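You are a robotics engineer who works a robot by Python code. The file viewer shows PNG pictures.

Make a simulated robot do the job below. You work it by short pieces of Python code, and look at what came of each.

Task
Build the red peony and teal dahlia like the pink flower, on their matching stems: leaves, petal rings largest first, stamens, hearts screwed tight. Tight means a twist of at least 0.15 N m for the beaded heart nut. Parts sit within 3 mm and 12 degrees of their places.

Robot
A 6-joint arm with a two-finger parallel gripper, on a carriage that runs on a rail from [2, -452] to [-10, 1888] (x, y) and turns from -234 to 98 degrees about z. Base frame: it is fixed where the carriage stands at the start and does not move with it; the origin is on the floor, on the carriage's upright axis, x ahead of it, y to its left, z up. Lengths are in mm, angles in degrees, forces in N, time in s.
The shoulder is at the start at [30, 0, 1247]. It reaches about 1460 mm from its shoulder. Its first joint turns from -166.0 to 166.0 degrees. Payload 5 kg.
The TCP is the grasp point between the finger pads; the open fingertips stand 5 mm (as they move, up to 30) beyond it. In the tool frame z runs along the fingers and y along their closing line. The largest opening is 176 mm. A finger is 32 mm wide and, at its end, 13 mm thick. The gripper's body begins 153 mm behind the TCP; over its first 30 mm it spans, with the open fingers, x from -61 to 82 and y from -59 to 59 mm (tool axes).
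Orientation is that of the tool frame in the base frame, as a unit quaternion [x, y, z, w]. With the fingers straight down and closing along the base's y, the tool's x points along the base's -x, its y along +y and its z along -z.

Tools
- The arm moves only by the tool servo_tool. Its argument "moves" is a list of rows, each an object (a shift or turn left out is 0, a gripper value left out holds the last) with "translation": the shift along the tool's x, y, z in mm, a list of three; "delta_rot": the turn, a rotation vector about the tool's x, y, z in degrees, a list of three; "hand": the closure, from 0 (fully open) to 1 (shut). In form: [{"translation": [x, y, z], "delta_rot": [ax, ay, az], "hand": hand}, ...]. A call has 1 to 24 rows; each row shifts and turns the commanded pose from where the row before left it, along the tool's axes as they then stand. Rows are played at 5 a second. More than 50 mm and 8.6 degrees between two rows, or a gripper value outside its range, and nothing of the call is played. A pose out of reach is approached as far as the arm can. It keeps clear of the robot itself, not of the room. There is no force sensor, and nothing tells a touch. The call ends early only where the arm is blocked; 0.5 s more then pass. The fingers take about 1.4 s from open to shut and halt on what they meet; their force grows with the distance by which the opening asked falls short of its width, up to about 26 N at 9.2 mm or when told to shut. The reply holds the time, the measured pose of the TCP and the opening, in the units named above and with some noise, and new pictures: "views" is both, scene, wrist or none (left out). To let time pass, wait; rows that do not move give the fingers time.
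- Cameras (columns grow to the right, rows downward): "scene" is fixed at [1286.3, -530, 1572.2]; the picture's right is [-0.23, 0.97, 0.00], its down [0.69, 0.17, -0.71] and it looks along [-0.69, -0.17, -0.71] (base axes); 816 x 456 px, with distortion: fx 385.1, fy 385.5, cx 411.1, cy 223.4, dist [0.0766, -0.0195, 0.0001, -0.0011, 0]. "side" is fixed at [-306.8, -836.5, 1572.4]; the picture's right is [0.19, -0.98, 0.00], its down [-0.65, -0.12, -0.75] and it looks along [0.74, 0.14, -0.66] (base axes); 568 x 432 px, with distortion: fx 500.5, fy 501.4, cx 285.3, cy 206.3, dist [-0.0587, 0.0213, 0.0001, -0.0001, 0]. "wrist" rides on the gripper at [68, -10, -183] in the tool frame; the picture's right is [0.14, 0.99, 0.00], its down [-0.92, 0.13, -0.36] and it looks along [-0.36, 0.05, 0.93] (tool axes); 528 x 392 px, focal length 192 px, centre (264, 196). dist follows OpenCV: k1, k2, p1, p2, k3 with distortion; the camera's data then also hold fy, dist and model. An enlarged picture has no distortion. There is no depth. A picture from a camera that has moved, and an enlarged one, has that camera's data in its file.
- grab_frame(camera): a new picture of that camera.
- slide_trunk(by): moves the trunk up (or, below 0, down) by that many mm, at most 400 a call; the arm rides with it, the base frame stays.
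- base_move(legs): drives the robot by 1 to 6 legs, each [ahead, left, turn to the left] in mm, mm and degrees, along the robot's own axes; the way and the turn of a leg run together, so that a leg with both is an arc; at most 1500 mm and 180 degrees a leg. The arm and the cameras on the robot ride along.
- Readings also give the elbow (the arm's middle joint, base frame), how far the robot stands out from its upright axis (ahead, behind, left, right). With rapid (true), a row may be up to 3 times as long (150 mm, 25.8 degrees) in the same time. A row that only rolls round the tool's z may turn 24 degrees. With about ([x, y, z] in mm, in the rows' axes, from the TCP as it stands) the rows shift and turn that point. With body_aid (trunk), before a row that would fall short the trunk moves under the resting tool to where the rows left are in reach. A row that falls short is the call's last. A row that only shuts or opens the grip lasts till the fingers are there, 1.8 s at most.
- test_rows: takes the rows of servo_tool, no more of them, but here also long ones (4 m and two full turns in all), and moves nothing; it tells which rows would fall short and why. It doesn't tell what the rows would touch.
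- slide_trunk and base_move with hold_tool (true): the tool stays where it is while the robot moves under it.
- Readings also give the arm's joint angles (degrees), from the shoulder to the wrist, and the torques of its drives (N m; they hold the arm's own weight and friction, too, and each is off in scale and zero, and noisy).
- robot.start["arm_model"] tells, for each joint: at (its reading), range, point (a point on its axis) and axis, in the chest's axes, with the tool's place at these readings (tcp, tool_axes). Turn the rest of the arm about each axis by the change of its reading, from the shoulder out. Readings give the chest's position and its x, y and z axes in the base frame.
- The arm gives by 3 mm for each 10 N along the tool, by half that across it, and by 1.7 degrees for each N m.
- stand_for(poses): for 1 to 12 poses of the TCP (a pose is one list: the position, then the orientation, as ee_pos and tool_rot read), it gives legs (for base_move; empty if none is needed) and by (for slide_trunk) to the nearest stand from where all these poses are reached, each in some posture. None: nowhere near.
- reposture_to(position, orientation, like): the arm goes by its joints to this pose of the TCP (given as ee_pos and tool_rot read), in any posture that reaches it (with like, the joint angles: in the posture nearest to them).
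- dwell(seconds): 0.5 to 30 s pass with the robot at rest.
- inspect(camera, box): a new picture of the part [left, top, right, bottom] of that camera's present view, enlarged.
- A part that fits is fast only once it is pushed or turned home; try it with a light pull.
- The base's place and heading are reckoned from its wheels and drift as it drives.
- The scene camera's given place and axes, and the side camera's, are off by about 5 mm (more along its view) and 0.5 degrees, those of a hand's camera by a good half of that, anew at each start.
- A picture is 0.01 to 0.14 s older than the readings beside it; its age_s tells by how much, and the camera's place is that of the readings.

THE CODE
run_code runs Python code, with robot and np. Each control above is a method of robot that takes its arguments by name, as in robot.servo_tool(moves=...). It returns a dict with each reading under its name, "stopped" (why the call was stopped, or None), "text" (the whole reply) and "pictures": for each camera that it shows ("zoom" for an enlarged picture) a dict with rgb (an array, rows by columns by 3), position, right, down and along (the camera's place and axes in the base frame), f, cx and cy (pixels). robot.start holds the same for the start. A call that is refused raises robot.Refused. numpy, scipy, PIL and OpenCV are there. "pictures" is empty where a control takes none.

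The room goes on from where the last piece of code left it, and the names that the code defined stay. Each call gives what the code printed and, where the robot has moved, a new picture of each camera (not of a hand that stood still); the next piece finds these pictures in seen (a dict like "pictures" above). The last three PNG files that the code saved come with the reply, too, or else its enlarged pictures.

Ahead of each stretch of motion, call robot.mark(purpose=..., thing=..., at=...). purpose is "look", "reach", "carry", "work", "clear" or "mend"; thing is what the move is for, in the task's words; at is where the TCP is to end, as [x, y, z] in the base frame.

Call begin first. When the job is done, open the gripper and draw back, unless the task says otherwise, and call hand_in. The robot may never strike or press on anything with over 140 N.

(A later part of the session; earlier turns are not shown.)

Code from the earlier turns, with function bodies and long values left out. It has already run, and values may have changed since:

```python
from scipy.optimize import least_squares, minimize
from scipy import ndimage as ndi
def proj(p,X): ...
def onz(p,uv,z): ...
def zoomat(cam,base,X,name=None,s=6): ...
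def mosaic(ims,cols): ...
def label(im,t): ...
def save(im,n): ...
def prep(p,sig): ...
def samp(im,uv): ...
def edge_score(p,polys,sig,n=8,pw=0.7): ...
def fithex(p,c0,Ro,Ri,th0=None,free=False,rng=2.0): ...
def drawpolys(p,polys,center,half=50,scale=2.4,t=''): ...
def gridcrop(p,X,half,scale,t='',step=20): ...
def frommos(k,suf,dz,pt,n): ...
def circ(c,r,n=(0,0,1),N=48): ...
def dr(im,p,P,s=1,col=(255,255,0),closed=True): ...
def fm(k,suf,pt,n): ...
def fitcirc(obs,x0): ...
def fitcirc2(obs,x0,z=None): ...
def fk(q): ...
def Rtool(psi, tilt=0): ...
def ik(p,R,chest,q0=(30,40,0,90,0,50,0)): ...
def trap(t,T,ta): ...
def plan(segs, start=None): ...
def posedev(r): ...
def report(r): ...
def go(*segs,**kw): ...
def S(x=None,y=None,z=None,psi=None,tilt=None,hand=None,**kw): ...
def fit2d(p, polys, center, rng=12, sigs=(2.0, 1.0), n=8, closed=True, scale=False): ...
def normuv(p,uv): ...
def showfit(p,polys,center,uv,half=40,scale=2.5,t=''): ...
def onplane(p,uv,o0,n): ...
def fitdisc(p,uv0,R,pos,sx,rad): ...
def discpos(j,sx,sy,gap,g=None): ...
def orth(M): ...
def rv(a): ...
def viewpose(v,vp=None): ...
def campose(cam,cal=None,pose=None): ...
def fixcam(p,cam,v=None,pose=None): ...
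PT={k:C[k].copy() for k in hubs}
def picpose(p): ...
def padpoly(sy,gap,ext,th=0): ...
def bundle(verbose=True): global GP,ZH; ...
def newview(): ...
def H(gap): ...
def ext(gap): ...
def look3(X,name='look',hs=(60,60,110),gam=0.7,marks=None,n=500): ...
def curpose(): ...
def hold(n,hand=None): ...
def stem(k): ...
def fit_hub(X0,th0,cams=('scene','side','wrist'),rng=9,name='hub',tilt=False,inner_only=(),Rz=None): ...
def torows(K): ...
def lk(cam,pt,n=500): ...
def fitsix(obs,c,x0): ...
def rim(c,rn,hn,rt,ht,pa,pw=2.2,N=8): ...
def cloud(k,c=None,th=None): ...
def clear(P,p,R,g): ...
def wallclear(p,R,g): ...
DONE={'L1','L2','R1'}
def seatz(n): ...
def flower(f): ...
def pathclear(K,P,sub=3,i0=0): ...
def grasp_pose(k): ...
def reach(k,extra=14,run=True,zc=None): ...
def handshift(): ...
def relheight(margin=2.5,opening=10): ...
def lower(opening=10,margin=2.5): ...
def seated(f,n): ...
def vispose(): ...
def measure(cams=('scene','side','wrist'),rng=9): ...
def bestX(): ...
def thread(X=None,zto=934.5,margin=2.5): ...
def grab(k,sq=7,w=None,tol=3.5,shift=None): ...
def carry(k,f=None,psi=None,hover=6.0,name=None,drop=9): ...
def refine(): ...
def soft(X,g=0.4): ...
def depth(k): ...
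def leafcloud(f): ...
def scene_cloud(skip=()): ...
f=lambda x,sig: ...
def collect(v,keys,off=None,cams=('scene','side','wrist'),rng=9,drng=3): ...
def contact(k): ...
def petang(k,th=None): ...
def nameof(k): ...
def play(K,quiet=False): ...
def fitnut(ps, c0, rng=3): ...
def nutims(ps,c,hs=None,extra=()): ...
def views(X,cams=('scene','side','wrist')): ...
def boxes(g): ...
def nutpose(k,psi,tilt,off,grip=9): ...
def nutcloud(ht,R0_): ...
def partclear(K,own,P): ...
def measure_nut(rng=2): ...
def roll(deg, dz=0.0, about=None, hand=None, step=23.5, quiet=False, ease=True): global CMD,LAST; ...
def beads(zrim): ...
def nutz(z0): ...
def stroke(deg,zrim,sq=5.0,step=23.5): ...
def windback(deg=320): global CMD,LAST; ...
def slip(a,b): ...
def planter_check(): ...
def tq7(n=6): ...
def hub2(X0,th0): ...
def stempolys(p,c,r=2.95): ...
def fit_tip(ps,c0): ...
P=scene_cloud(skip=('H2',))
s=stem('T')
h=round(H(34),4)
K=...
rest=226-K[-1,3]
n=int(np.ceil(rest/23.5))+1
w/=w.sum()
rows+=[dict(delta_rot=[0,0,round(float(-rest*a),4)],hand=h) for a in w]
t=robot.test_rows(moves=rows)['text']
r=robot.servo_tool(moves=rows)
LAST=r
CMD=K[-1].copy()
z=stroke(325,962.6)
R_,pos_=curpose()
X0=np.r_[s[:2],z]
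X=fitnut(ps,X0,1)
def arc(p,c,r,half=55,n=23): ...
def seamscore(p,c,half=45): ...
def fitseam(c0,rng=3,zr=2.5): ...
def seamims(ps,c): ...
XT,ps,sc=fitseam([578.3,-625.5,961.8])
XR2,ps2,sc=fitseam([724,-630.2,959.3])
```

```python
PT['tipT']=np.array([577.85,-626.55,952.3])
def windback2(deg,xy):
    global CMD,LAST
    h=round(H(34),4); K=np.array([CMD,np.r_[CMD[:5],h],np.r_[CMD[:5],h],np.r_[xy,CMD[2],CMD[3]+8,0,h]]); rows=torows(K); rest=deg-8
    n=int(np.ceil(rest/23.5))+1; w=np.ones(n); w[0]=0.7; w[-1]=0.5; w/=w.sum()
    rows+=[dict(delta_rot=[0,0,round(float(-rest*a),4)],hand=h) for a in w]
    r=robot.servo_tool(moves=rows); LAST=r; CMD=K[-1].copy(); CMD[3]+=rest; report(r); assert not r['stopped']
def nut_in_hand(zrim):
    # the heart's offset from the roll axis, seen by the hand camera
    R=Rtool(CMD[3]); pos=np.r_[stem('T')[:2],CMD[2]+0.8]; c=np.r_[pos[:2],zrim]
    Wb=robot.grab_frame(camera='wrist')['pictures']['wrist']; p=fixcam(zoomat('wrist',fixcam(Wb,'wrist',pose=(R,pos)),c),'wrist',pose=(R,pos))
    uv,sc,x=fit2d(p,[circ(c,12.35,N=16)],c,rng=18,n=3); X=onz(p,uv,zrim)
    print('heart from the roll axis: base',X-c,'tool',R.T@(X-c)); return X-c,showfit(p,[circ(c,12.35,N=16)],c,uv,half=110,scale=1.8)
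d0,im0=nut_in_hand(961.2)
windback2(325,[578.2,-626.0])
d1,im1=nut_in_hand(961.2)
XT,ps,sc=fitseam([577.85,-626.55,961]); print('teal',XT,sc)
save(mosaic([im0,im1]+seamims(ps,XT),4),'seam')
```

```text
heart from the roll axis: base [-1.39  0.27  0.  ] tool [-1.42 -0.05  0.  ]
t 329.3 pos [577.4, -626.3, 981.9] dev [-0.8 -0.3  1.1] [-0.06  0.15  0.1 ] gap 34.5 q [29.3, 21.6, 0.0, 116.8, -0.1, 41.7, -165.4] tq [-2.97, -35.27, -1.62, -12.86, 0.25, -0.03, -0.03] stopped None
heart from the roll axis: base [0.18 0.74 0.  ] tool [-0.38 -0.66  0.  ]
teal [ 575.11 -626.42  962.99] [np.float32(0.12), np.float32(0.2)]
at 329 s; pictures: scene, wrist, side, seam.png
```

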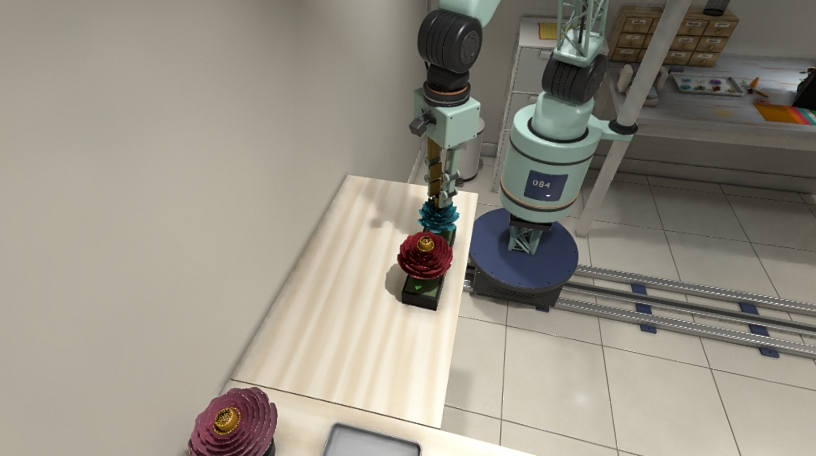

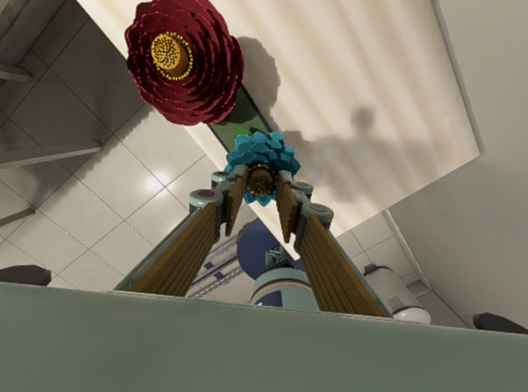

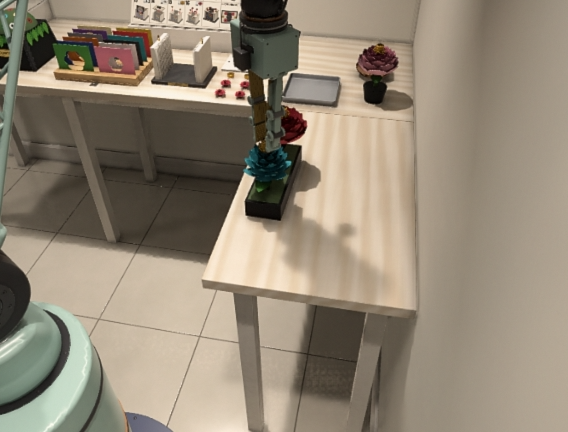

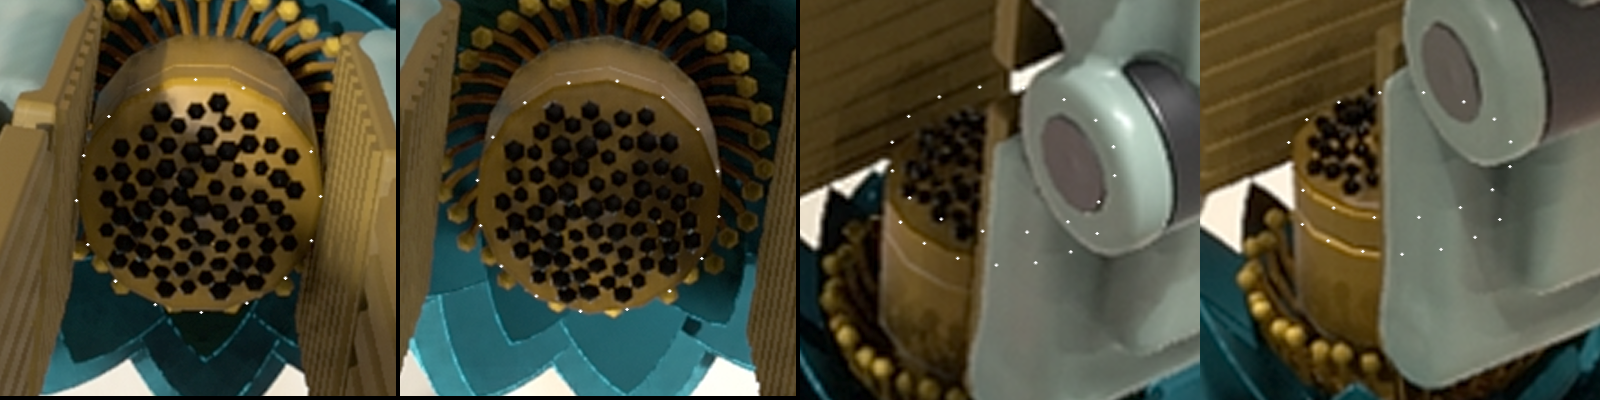

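```python
hold(3,H(19.6)); b0,i0=beads(961.2)
r=roll(325); b1,i1=beads(960.3); print('lag',slip(b0,b1))
d0,im0=nut_in_hand(960.3)
XT,ps,sc=fitseam([577.85,-626.55,960.2],rng=2,zr=1.5); print('teal',XT,sc)
save(mosaic([i0,i1]+seamims(ps,XT),4),'seam')
```

```text
t 330.5 pos [578.8, -626.6, 980.7] dev [ 0.6 -0.6 -0.1] [0.04 0.11 0.1 ] gap 25.2 q [29.3, 21.6, 0.0, 116.8, 0.0, 41.7, -165.4] tq [-3.53, -36.7, 0.46, -13.0, 0.19, 0.12, -0.31] stopped None
t 334.7 pos [577.1, -627.3, 981.8] dev [-1.1 -1.3  1. ] [-0.11  0.12 -0.18] gap 25.2 q [29.3, 21.6, 0.0, 116.9, -0.2, 41.5, 160.0] tq [-2.24, -38.85, -0.21, -15.16, -0.21, -0.67, -0.29] stopped None
lag [(1, 0.81), (85, 0.59), (138, 0.58), (223, 0.48)]
heart from the roll axis: base [-0.58  0.21  0.  ] tool [-0.6  -0.12  0.  ]
teal [ 577.63 -627.34  959.91] [np.float32(0.34), np.float32(0.41)]
at 335 s; pictures: scene, wrist, side, seam.png
```

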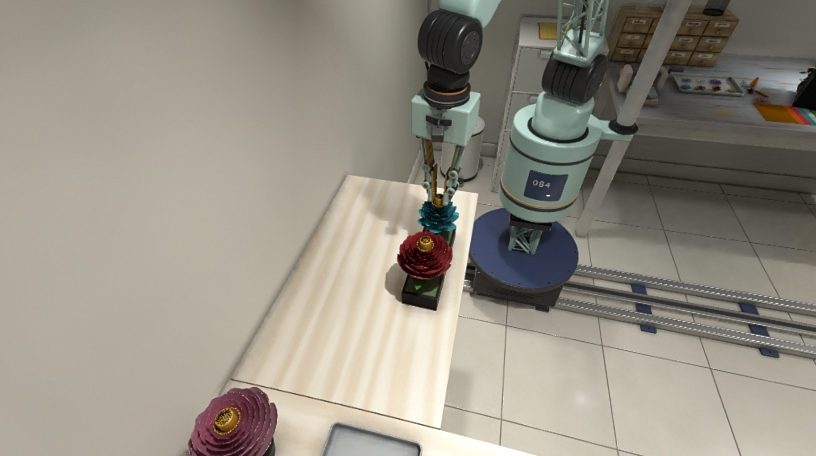

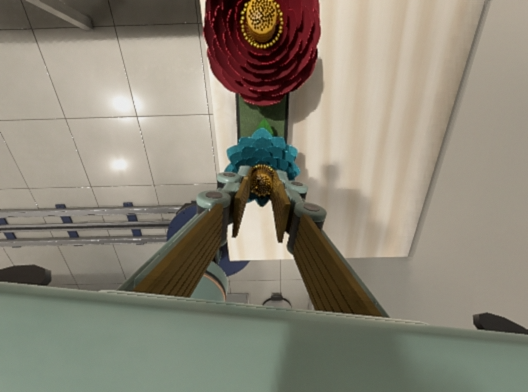

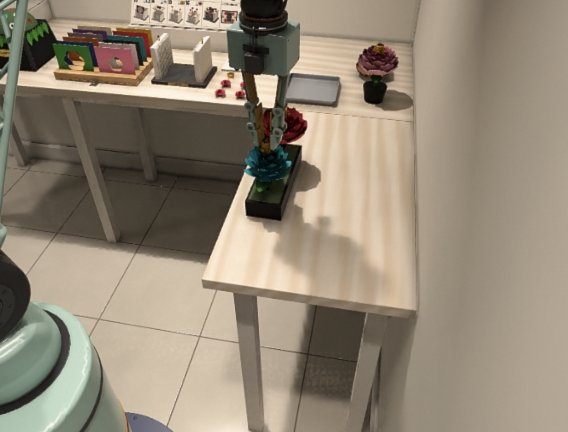

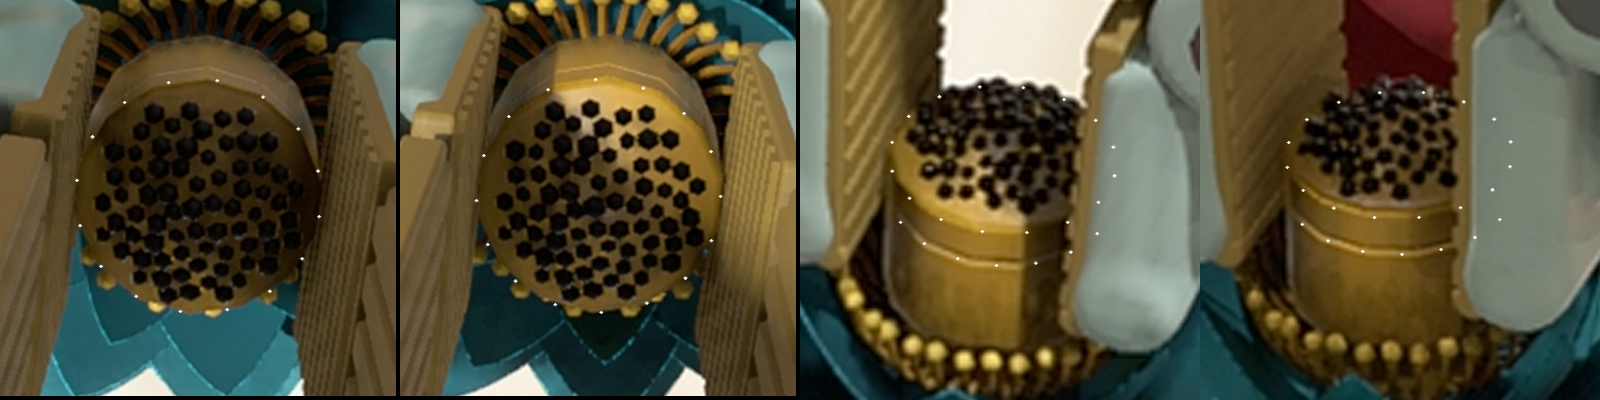

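```python
PT['tipT']=np.array([577.65,-627.3,952.3])
windback2(325,[578.0,-626.6])
d1,im1=nut_in_hand(960.2)
hold(3,H(19.6)); b0,i0=beads(960.2)
r=roll(200); b1,i1=beads(959.7); print('lag',slip(b0,b1))
d0,im0=nut_in_hand(959.7)
save(mosaic([i0,i1],2),'beads')
```

```text
t 339.6 pos [577.1, -627.1, 981.1] dev [-0.9 -0.5  0.3] [-0.21  0.09  0.21] gap 34.2 q [29.3, 21.6, 0.0, 116.8, -0.3, 41.6, -165.2] tq [-3.15, -37.41, -0.72, -12.81, 0.06, 0.3, -0.13] stopped None
heart from the roll axis: base [-0.31  1.26  0.  ] tool [-1.1  -0.69  0.  ]
t 340.8 pos [577.4, -626.6, 981.0] dev [-0.6  0.   0.2] [ 0.06 -0.15  0.21] gap 24.6 q [29.4, 21.6, 0.0, 116.9, 0.0, 41.4, -165.5] tq [-1.66, -36.28, -1.72, -11.01, -0.34, 0.62, -0.02] stopped None
t 343.6 pos [576.6, -626.7, 980.6] dev [-1.4 -0.1 -0.2] [-0.23  0.28 -0.17] gap 24.6 q [29.2, 21.7, 0.0, 116.8, -0.4, 41.6, 35.4] tq [-5.02, -37.91, -0.47, -16.53, 0.83, -0.84, -0.11] stopped None
lag [(-1, 0.85), (137, 0.57), (222, 0.57), (52, 0.5)]
heart from the roll axis: base [ 0.59 -1.13  0.  ] tool [-1.28  0.04  0.  ]
at 344 s; pictures: scene, wrist, side, beads.png
```

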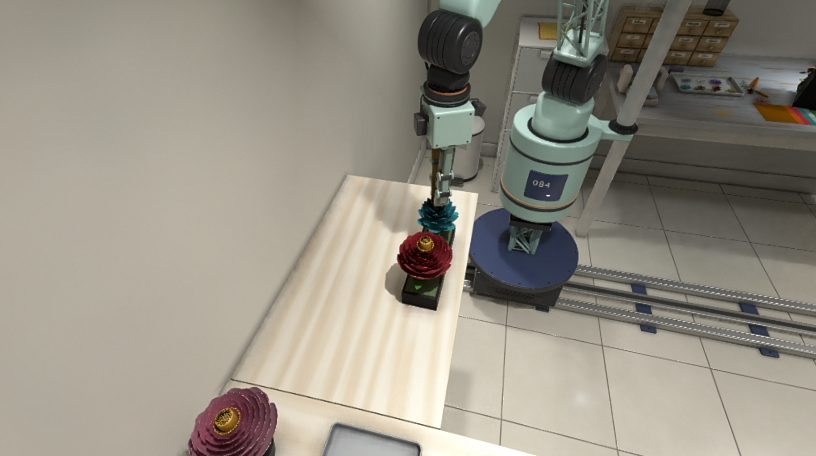

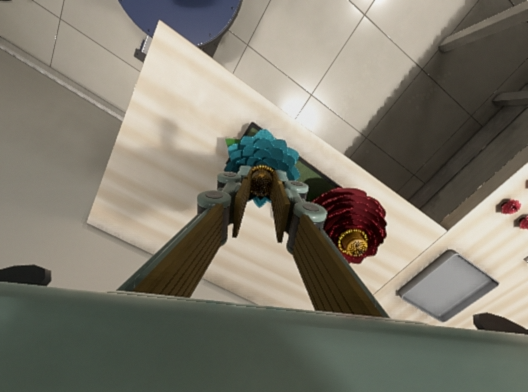

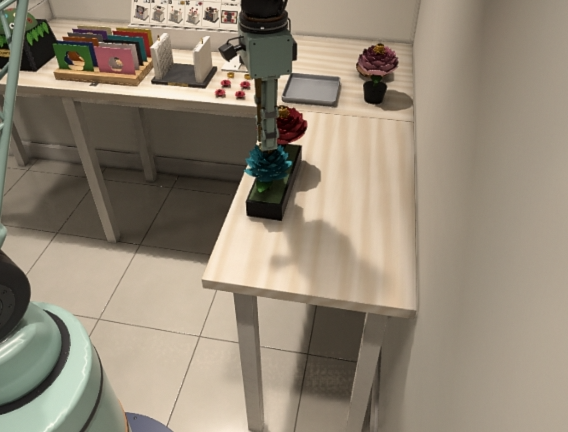

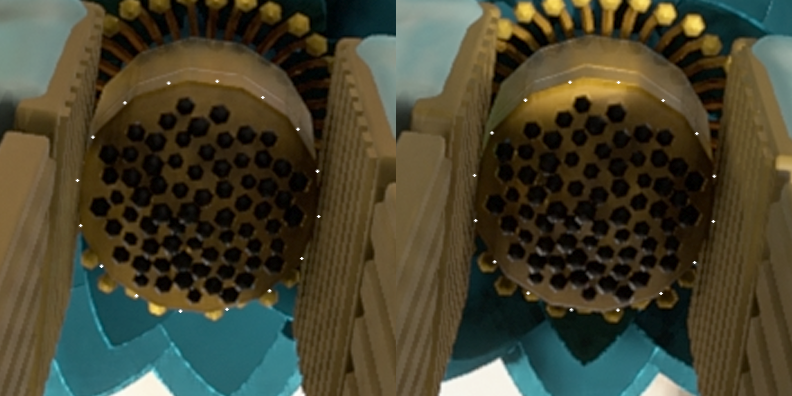

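```python
r=roll(125); b2,i2=beads(959.3); print('lag',slip(b1,b2))
d0,im0=nut_in_hand(959.3)
XT,ps,sc=fitseam([577.65,-627.3,959.2],rng=2,zr=1.5); print('teal',XT,sc)
save(mosaic([i1,i2]+seamims(ps,XT),4),'seam')
```

```text
t 346.2 pos [578.0, -627.6, 980.5] dev [ 0.  -1.  -0.3] [-0.01 -0.11 -0.06] gap 24.6 q [29.4, 21.6, 0.0, 116.9, 0.0, 41.4, 159.6] tq [-3.86, -37.64, -0.76, -13.4, 0.67, 0.11, -0.32] stopped None
lag [(0, 0.91), (137, 0.63), (222, 0.61), (307, 0.58)]
heart from the roll axis: base [-2.99  1.16  0.  ] tool [-3.14 -0.68  0.  ]
teal [ 577.49 -627.83  959.12] [np.float32(0.33), np.float32(0.41)]
at 346 s; pictures: scene, wrist, side, seam.png
```

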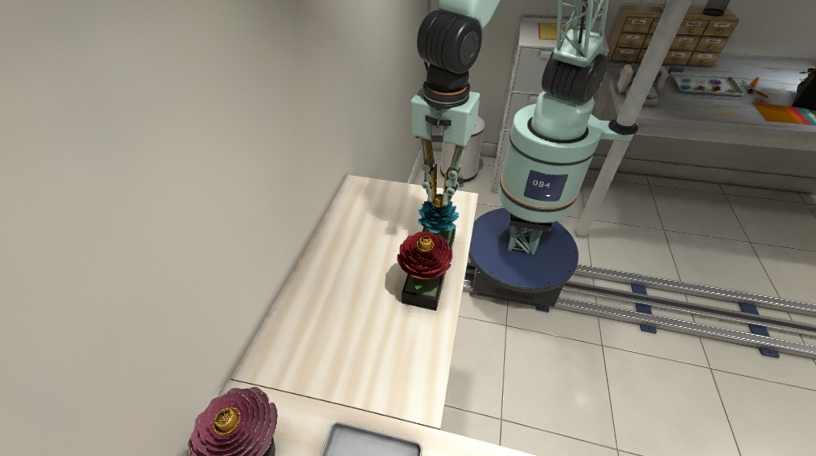

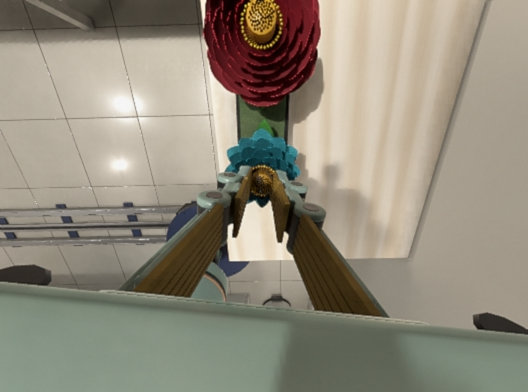

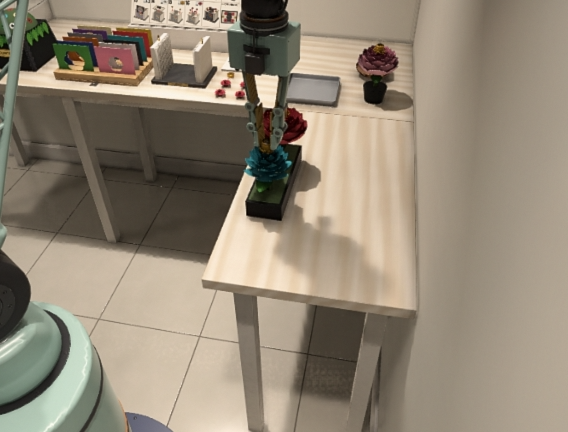

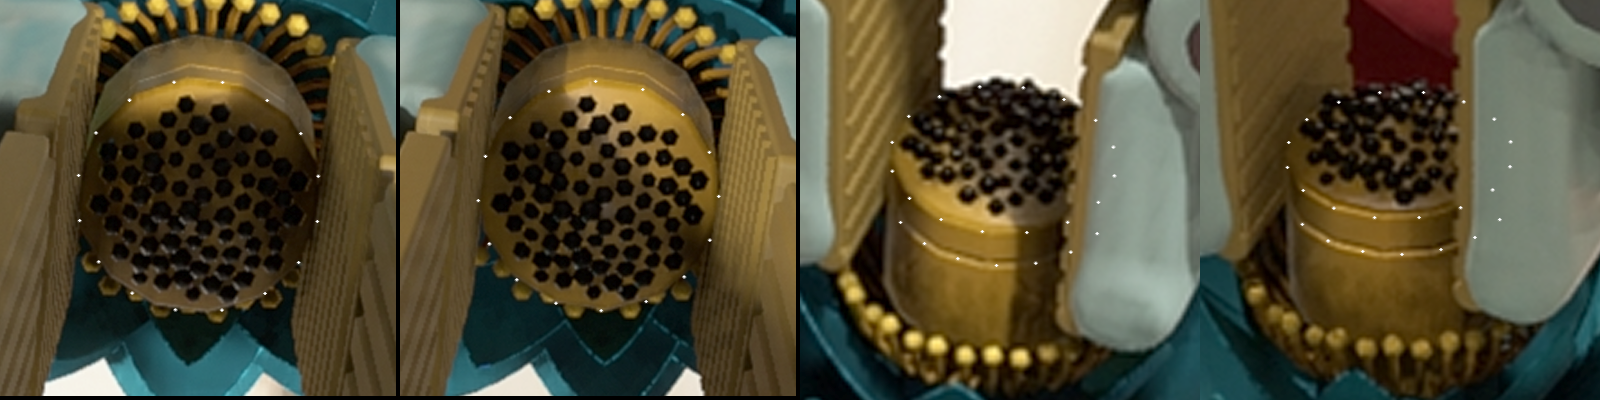

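```python
PT['tipT']=np.array([577.5,-627.8,952.3])
windback2(325,[577.8,-626.9])
d1,im1=nut_in_hand(959.4)
def redpos():
    c=np.r_[stem('R')[:2],959.3]; p=views(c,('scene',))[0]; uv,sc,_=fit2d(p,[circ(c,12.35,N=16)],c,rng=25,n=3); X=onz(p,uv,959.3); return X.round(1)
hold(3,H(19.6)); b0,i0=beads(959.4); print('red at',redpos())
tot=0; IM=[i0]
for st in (70,46,46,46,46):
    r=roll(st,ease=False); tot+=st; b1,i1=beads(959.0); lag=slip(b0,b1); rp=redpos(); IM.append(i1)
    print(tot,'lag',lag,'red at',rp,'j7',r['joint torques'][6])
    if abs(lag[0][0])>13 or np.linalg.norm(rp[:2]-stem('R')[:2])>3: break
save(mosaic(IM,3),'beads')
```

```text
t 351.3 pos [577.7, -627.9, 983.2] dev [-0.1 -1.   2.4] [ 0.06 -0.15 -0.05] gap 34.7 q [29.5, 21.5, 0.0, 116.8, 0.2, 41.5, -165.5] tq [-4.66, -35.86, -0.4, -14.01, 0.16, 0.14, -0.12] stopped None
heart from the roll axis: base [ 1.57 -1.76  0.  ] tool [2.35 0.17 0.  ]
t 352.9 pos [577.6, -628.1, 983.3] dev [-0.2 -1.2  2.5] [ 0.02 -0.26 -0.05] gap 24.9 q [29.5, 21.5, 0.0, 116.9, 0.2, 41.4, -165.6] tq [-2.84, -35.18, -1.87, -12.27, 0.39, 0.0, -0.34] stopped None
red at [ 723.2 -631.   959.3]
t 354.1 pos [576.6, -628.5, 982.6] dev [-1.2 -1.6  1.8] [-0.32  0.07 -0.08] gap 24.9 q [29.3, 21.5, 0.0, 116.9, -0.5, 41.6, -94.7] tq [-6.05, -33.19, 0.83, -14.17, 0.87, -0.57, -0.34] stopped None
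70 lag [(0, 0.91), (85, 0.58), (137, 0.56), (222, 0.55)] red at [ 723.2 -631.   959.3] j7 -0.34
t 355.1 pos [577.3, -628.0, 982.8] dev [-0.5 -1.1  2. ] [-0.33  0.52 -0.3 ] gap 24.9 q [29.2, 21.6, 0.0, 116.7, -0.8, 42.1, -48.3] tq [-6.84, -38.37, -0.26, -15.75, 1.24, -1.25, -0.29] stopped None
116 lag [(0, 0.92), (222, 0.6), (85, 0.56), (307, 0.56)] red at [ 723.3 -631.   959.3] j7 -0.29
t 356.1 pos [576.9, -627.8, 983.7] dev [-0.9 -0.9  2.9] [ 0.08  0.34 -0.02] gap 24.9 q [29.3, 21.6, 0.0, 116.7, -0.3, 42.0, -3.0] tq [-4.54, -36.03, -0.75, -15.85, 0.47, -0.94, -0.25] stopped None
162 lag [(-12, 0.18), (319, 0.13), (264, 0.12), (295, 0.11)] red at [ 723.3 -631.   959.3] j7 -0.25
t 356.9 pos [577.5, -626.9, 983.0] dev [-0.3  0.   2.2] [0.11 0.35 0.14] gap 24.9 q [29.4, 21.6, 0.0, 116.7, 0.1, 42.0, 42.5] tq [-3.85, -36.05, -0.11, -14.33, -0.03, -0.57, -0.43] stopped None
208 lag [(0, 0.88), (222, 0.63), (137, 0.59), (85, 0.54)] red at [ 723.3 -631.   959.3] j7 -0.43
t 357.9 pos [578.0, -627.4, 982.9] dev [ 0.2 -0.5  2.1] [ 0.1   0.06 -0.25] gap 24.9 q [29.4, 21.6, 0.0, 116.8, 0.2, 41.7, 88.6] tq [-1.86, -37.83, -0.49, -13.46, -0.52, -0.34, -0.1] stopped None
254 lag [(0, 0.9), (307, 0.55), (222, 0.53), (275, 0.5)] red at [ 723.2 -631.3  959.3] j7 -0.1
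at 358 s; pictures: scene, wrist, side, beads.png
```

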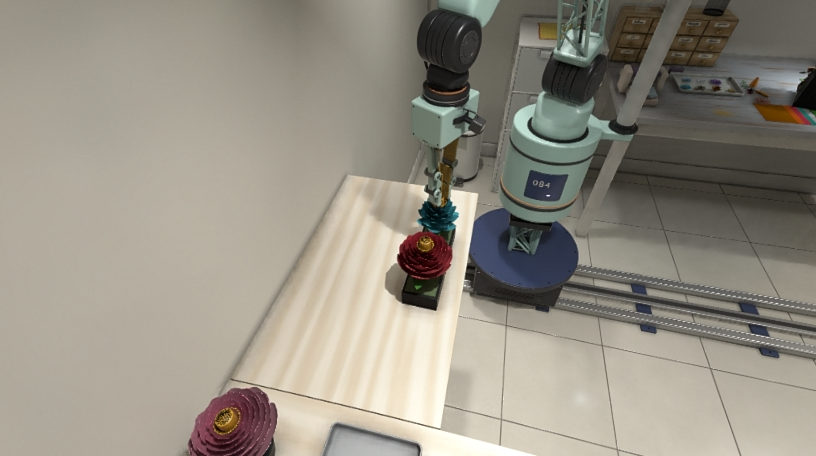

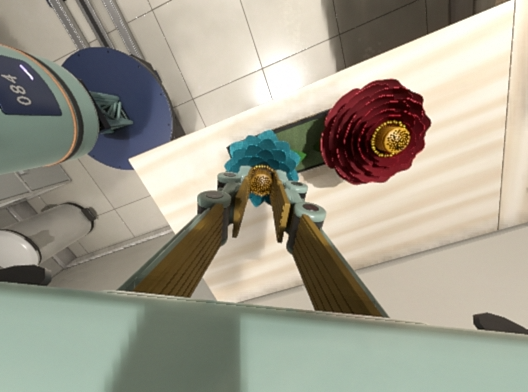

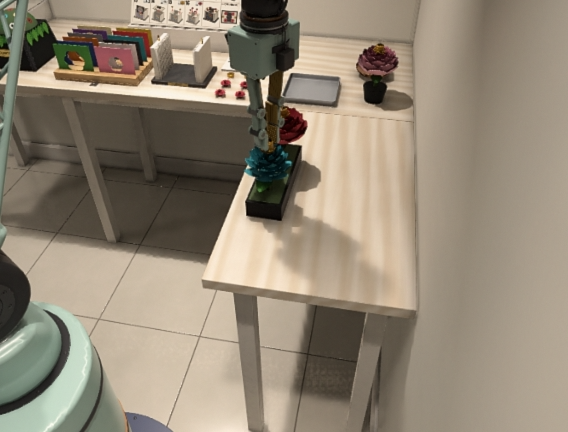

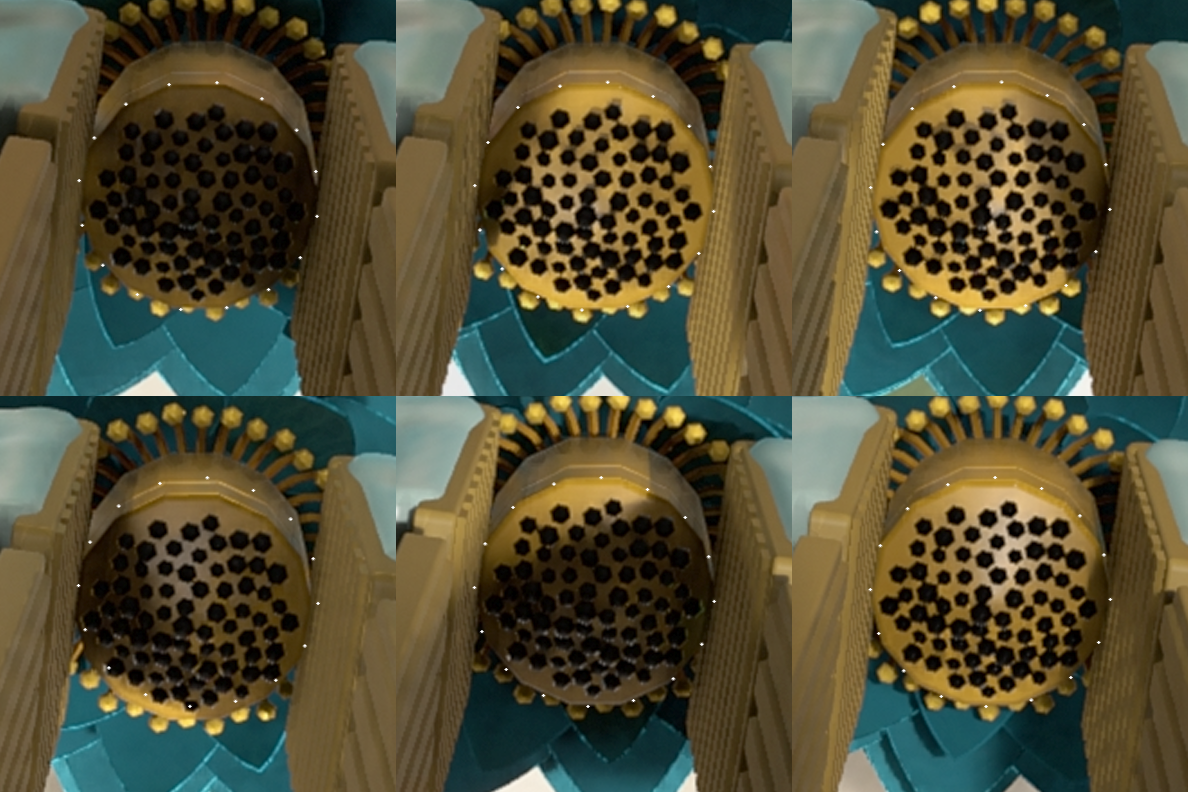

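```python
IM=[]
for st in (35,23,22):
    r=roll(st,ease=False); tot+=st; b1,i1=beads(958.6); lag=slip(b0,b1); rp=redpos(); IM.append(i1)
    print(tot,'lag',lag,'red at',rp,'j7',r['joint torques'][6])
    if abs(lag[0][0])>5 or np.linalg.norm(rp[:2]-[723.2,-631])>2: break
XT,ps,sc=fitseam([577.5,-627.8,958.4],rng=2,zr=1.5); print('teal',XT,sc)
save(mosaic(IM+seamims(ps,XT),5),'beads')
```

```text
t 358.6 pos [577.3, -627.7, 982.3] dev [-0.5 -0.8  1.5] [-0.05  0.22  0.18] gap 24.9 q [29.3, 21.6, 0.0, 116.7, 0.0, 41.8, 123.6] tq [-4.27, -37.83, -2.43, -12.62, 0.2, -0.1, -0.13] stopped None
289 lag [(1, 0.89), (223, 0.55), (308, 0.53), (138, 0.52)] red at [ 723.3 -631.   959.3] j7 -0.13
t 359.3 pos [577.3, -627.8, 982.4] dev [-0.5 -0.9  1.6] [-0.    0.11 -0.22] gap 24.9 q [29.4, 21.6, 0.0, 116.7, 0.0, 41.8, 146.8] tq [-2.7, -35.67, 0.02, -12.58, 0.16, 0.4, -0.32] stopped None
312 lag [(18, 0.9), (156, 0.56), (241, 0.56), (326, 0.55)] red at [ 723.2 -631.   959.3] j7 -0.32
teal [ 577.48 -627.73  958.25] [np.float32(0.4), np.float32(0.5)]
at 359 s; pictures: scene, wrist, side, beads.png
```

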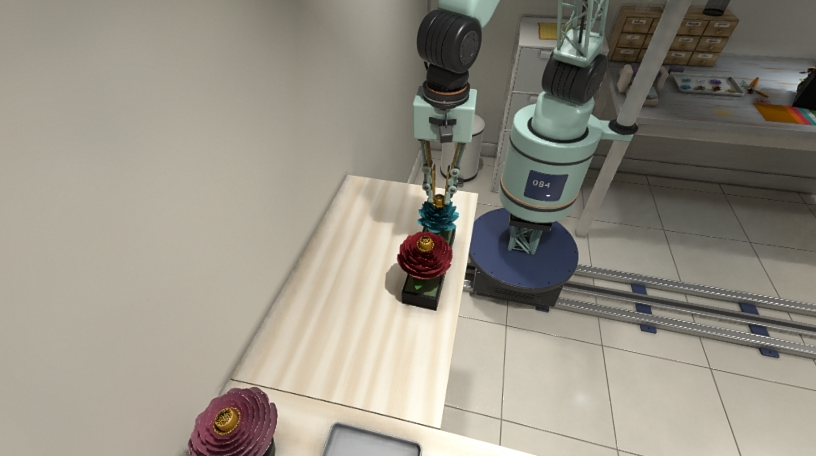

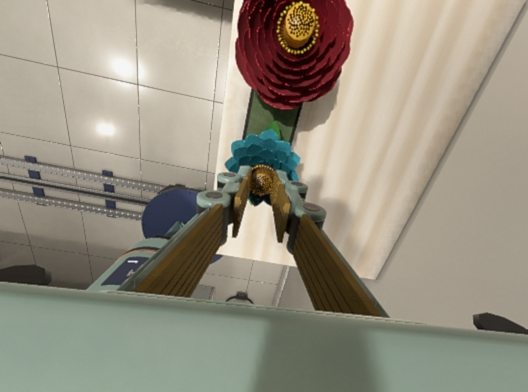

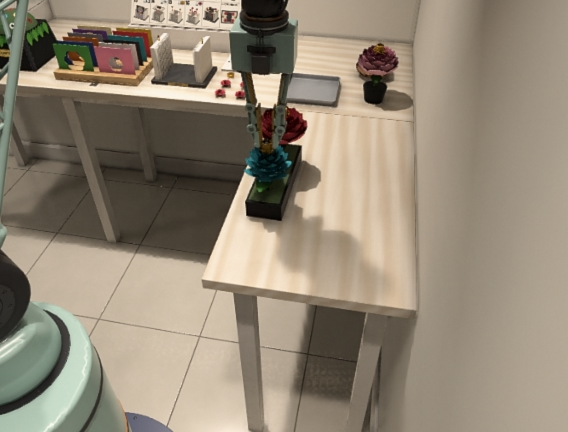

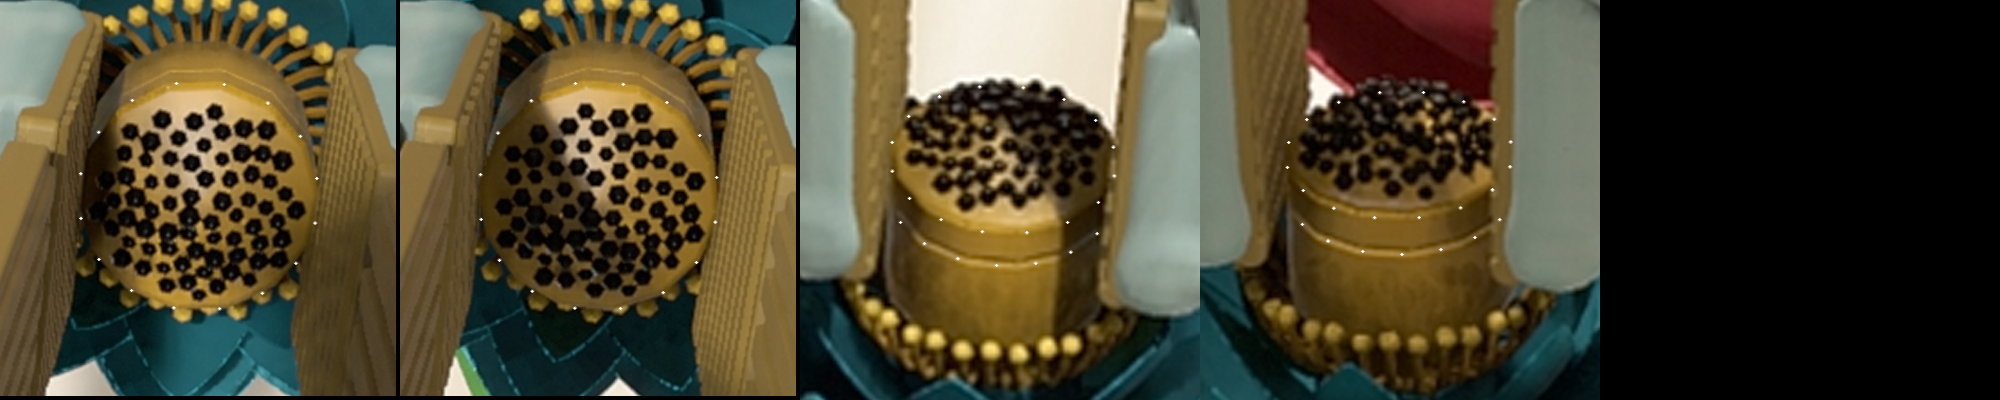

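```python
r=hold(3,H(12)); b0,i0=beads(958.6); IM=[i0]; tot=0
def slipf(a,b):
    cc=np.fft.ifft(np.fft.fft(b,axis=1)*np.conj(np.fft.fft(a,axis=1)),axis=1).real.sum(0)/np.sqrt((a*a).sum()*(b*b).sum())
    i=int(cc.argmax()); y0,y1,y2=cc[i-1],cc[i],cc[(i+1)%360]; f=i+0.5*(y0-y2)/(y0-2*y1+y2); return round(float((-f+180)%360-180),1),round(float(y1),2)
for st in (8,7,6):
    r=roll(st,ease=False); tot+=st; b1,i1=beads(958.6); lag=slipf(b0,b1); rp=redpos(); IM.append(i1)
    print(tot,'lag',lag,'red at',rp,'j7',r['joint torques'][6])
    if np.linalg.norm(rp[:2]-[723.2,-631])>6: break
save(mosaic(IM,4),'beads')
```

```text
t 360.2 pos [577.3, -627.8, 982.4] dev [-0.5 -0.9  1.6] [ 0.11  0.   -0.33] gap 24.9 q [29.4, 21.6, 0.0, 116.8, 0.0, 41.7, 146.9] tq [-4.24, -37.96, -1.04, -13.51, 0.24, 0.06, -0.07] stopped None
t 360.8 pos [577.2, -627.8, 982.5] dev [-0.6 -0.9  1.7] [-0.11  0.12  0.45] gap 24.4 q [29.4, 21.6, 0.0, 116.8, 0.0, 41.7, 154.1] tq [-3.11, -35.44, 1.03, -13.16, 0.41, 0.21, 0.12] stopped None
8 lag (1.2, 0.95) red at [ 723.2 -631.   959.3] j7 0.12
t 361.3 pos [577.2, -627.9, 982.7] dev [-0.6 -1.   1.9] [0.13 0.1  0.33] gap 24.4 q [29.4, 21.6, 0.0, 116.7, 0.0, 41.7, 161.2] tq [-4.52, -36.85, -1.62, -14.47, 0.61, 0.21, 0.1] stopped None
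15 lag (3.2, 0.9) red at [ 723.3 -631.1  959.3] j7 0.1
t 361.8 pos [577.3, -628.0, 982.8] dev [-0.5 -1.1  2. ] [0.15 0.21 0.45] gap 23.9 q [29.5, 21.6, 0.0, 116.6, 0.1, 41.9, 167.0] tq [-4.05, -36.49, 0.1, -12.03, 0.22, -0.34, -0.06] stopped None
21 lag (4.8, 0.83) red at [ 723.3 -631.1  959.3] j7 -0.06
at 362 s; pictures: scene, wrist, side, beads.png
```

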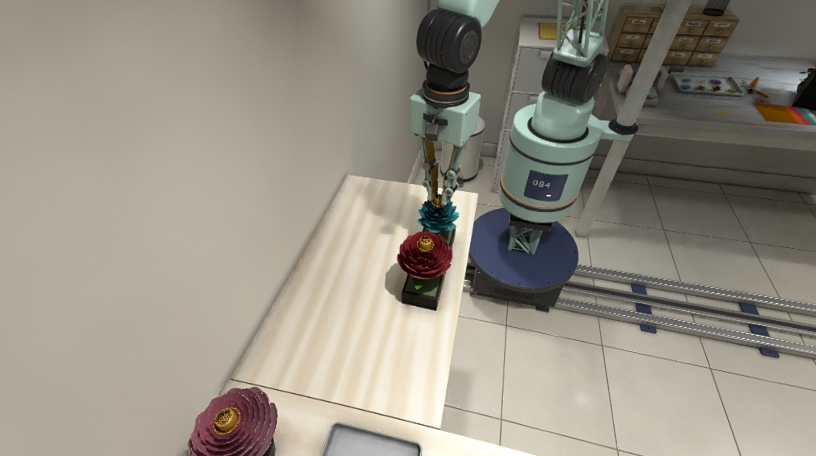

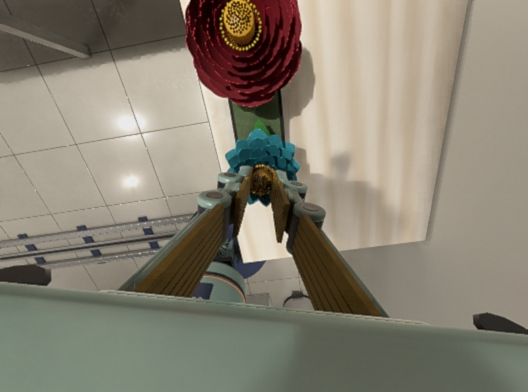

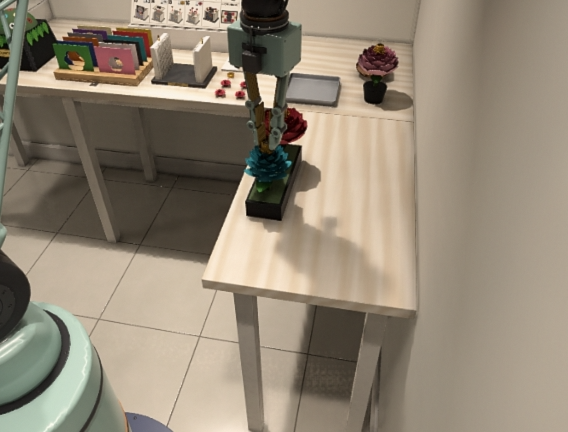

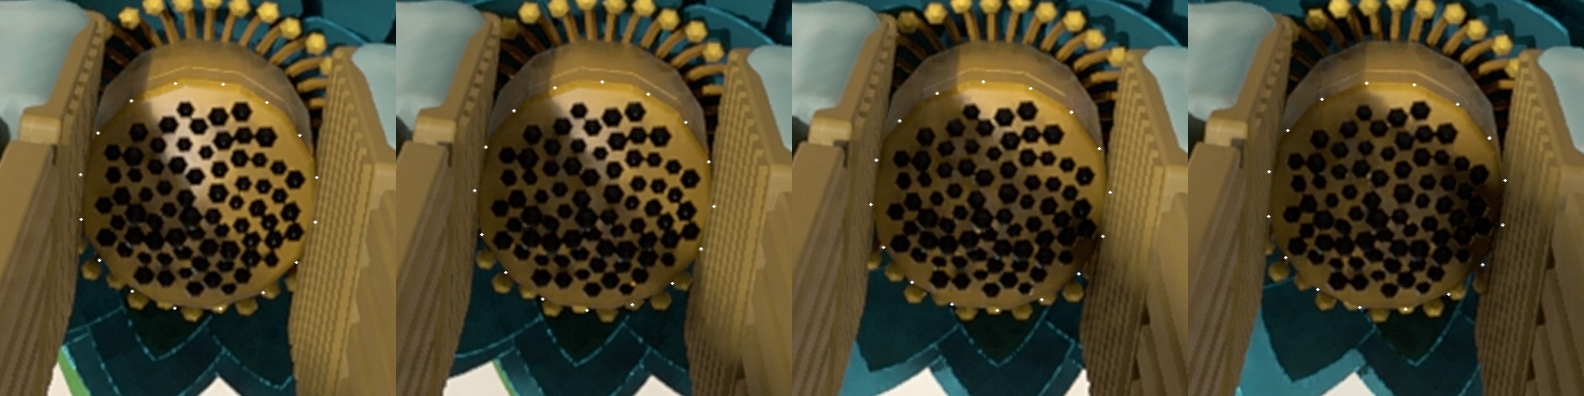

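```python
DONE.add('H2')
robot.mark(purpose='clear',thing='teal dahlia heart nut',at=[560,-627,1130])
go(S(hand=H(50),T=0.6),S(z=1130,ov=0.0,v=170),S(x=560,ov=0.7,T=0.7))
XT,ps,sc=fitseam([577.5,-627.8,958.4],rng=2,zr=1.5); print('teal',XT,sc)
XR2,ps2,sc=fitseam([723.3,-631,958.8],rng=2,zr=1.5); print('red',XR2,sc,np.linalg.norm((XR2-XT)[:2]),np.degrees(np.arctan2(*(XR2-XT)[1::-1])))
save(mosaic(seamims(ps,XT)+seamims(ps2,XR2),4),'seam')
a=robot.inspect(camera='scene',box=[340,180,540,320])['pictures']['zoom']['rgb']; b=robot.inspect(camera='side',box=[215,90,345,225])['pictures']['zoom']['rgb']
save(a,'final_scene'); save(b,'final_side')
```

```text
t 364.6 pos [558.8, -628.1, 1131.5] dev [-1.2 -1.2  1.5] [-0.03 -0.23 -0.25] gap 50.6 q [30.3, 12.7, 0.0, 109.0, 0.1, 58.2, 166.9] tq [-4.01, -28.19, -1.66, -15.87, 0.06, -0.11, -0.3] stopped None
teal [ 577.4  -627.51  958.18] [np.float32(0.41), np.float32(0.48)]
red [ 722.98 -630.93  958.22] [np.float32(0.42), np.float32(0.34)] 145.61565695539343 -1.3454824940480938
at 365 s; pictures: scene, wrist, side, seam.png, final_scene.png, final_side.png
```

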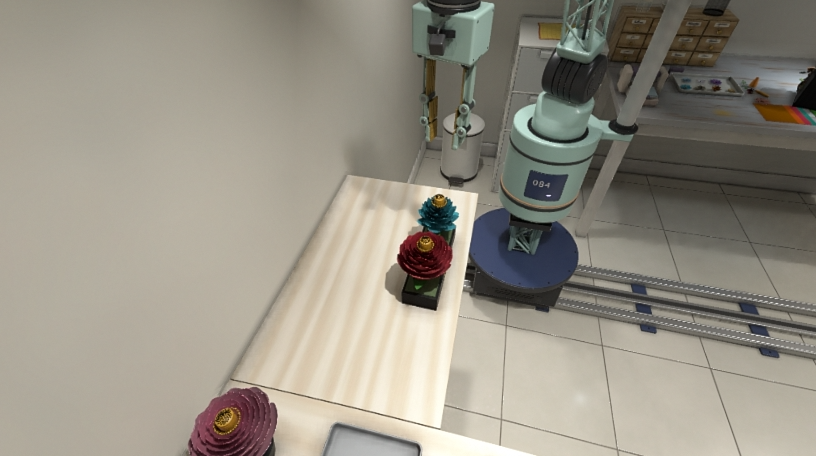

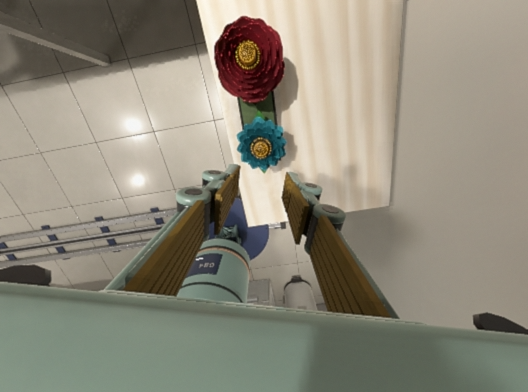

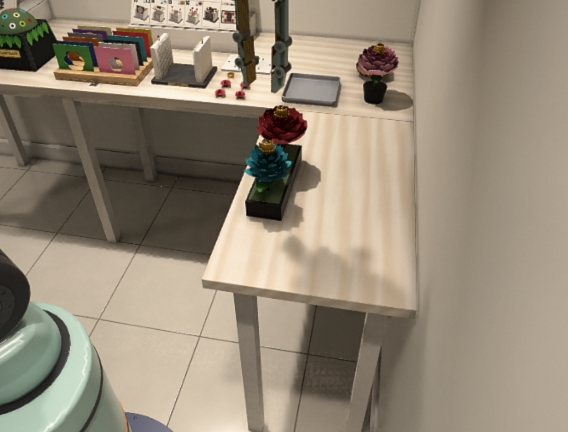

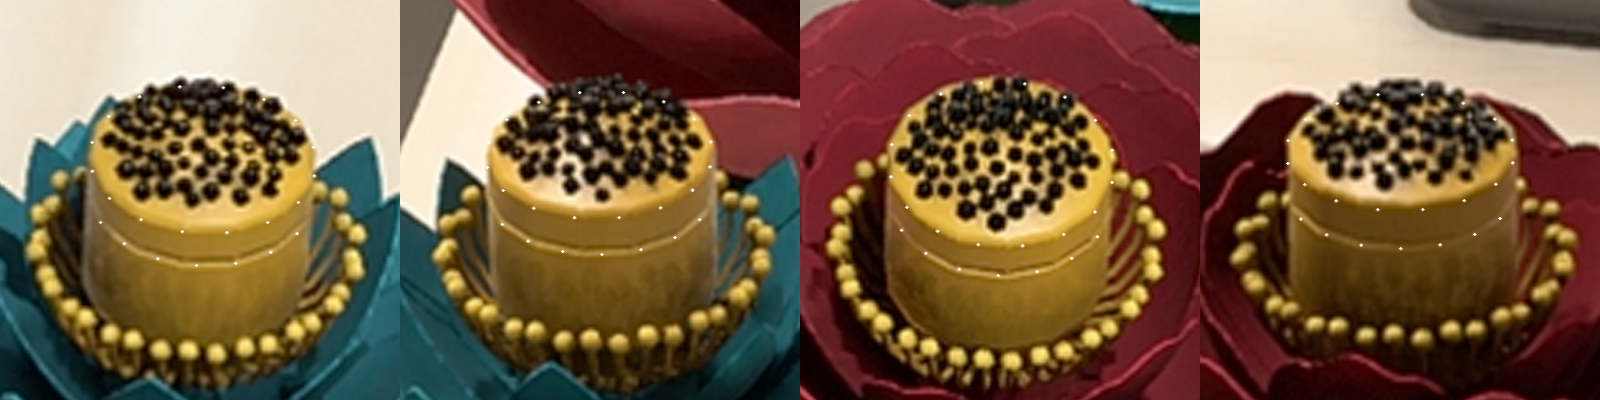

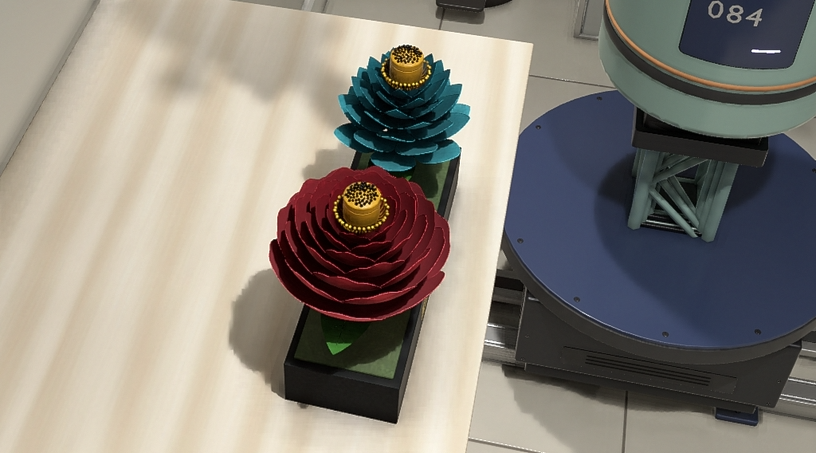

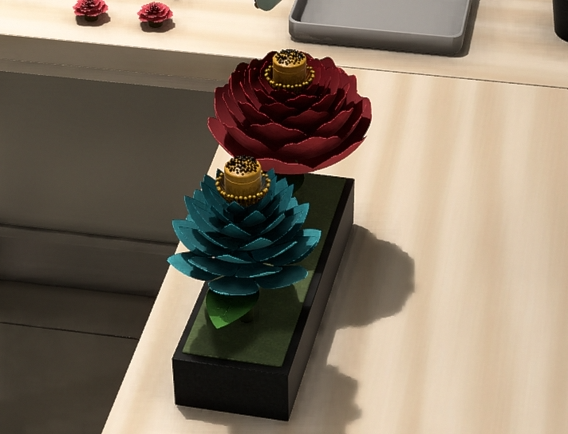

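Request:
hand_in()

```text
Handed in.
```

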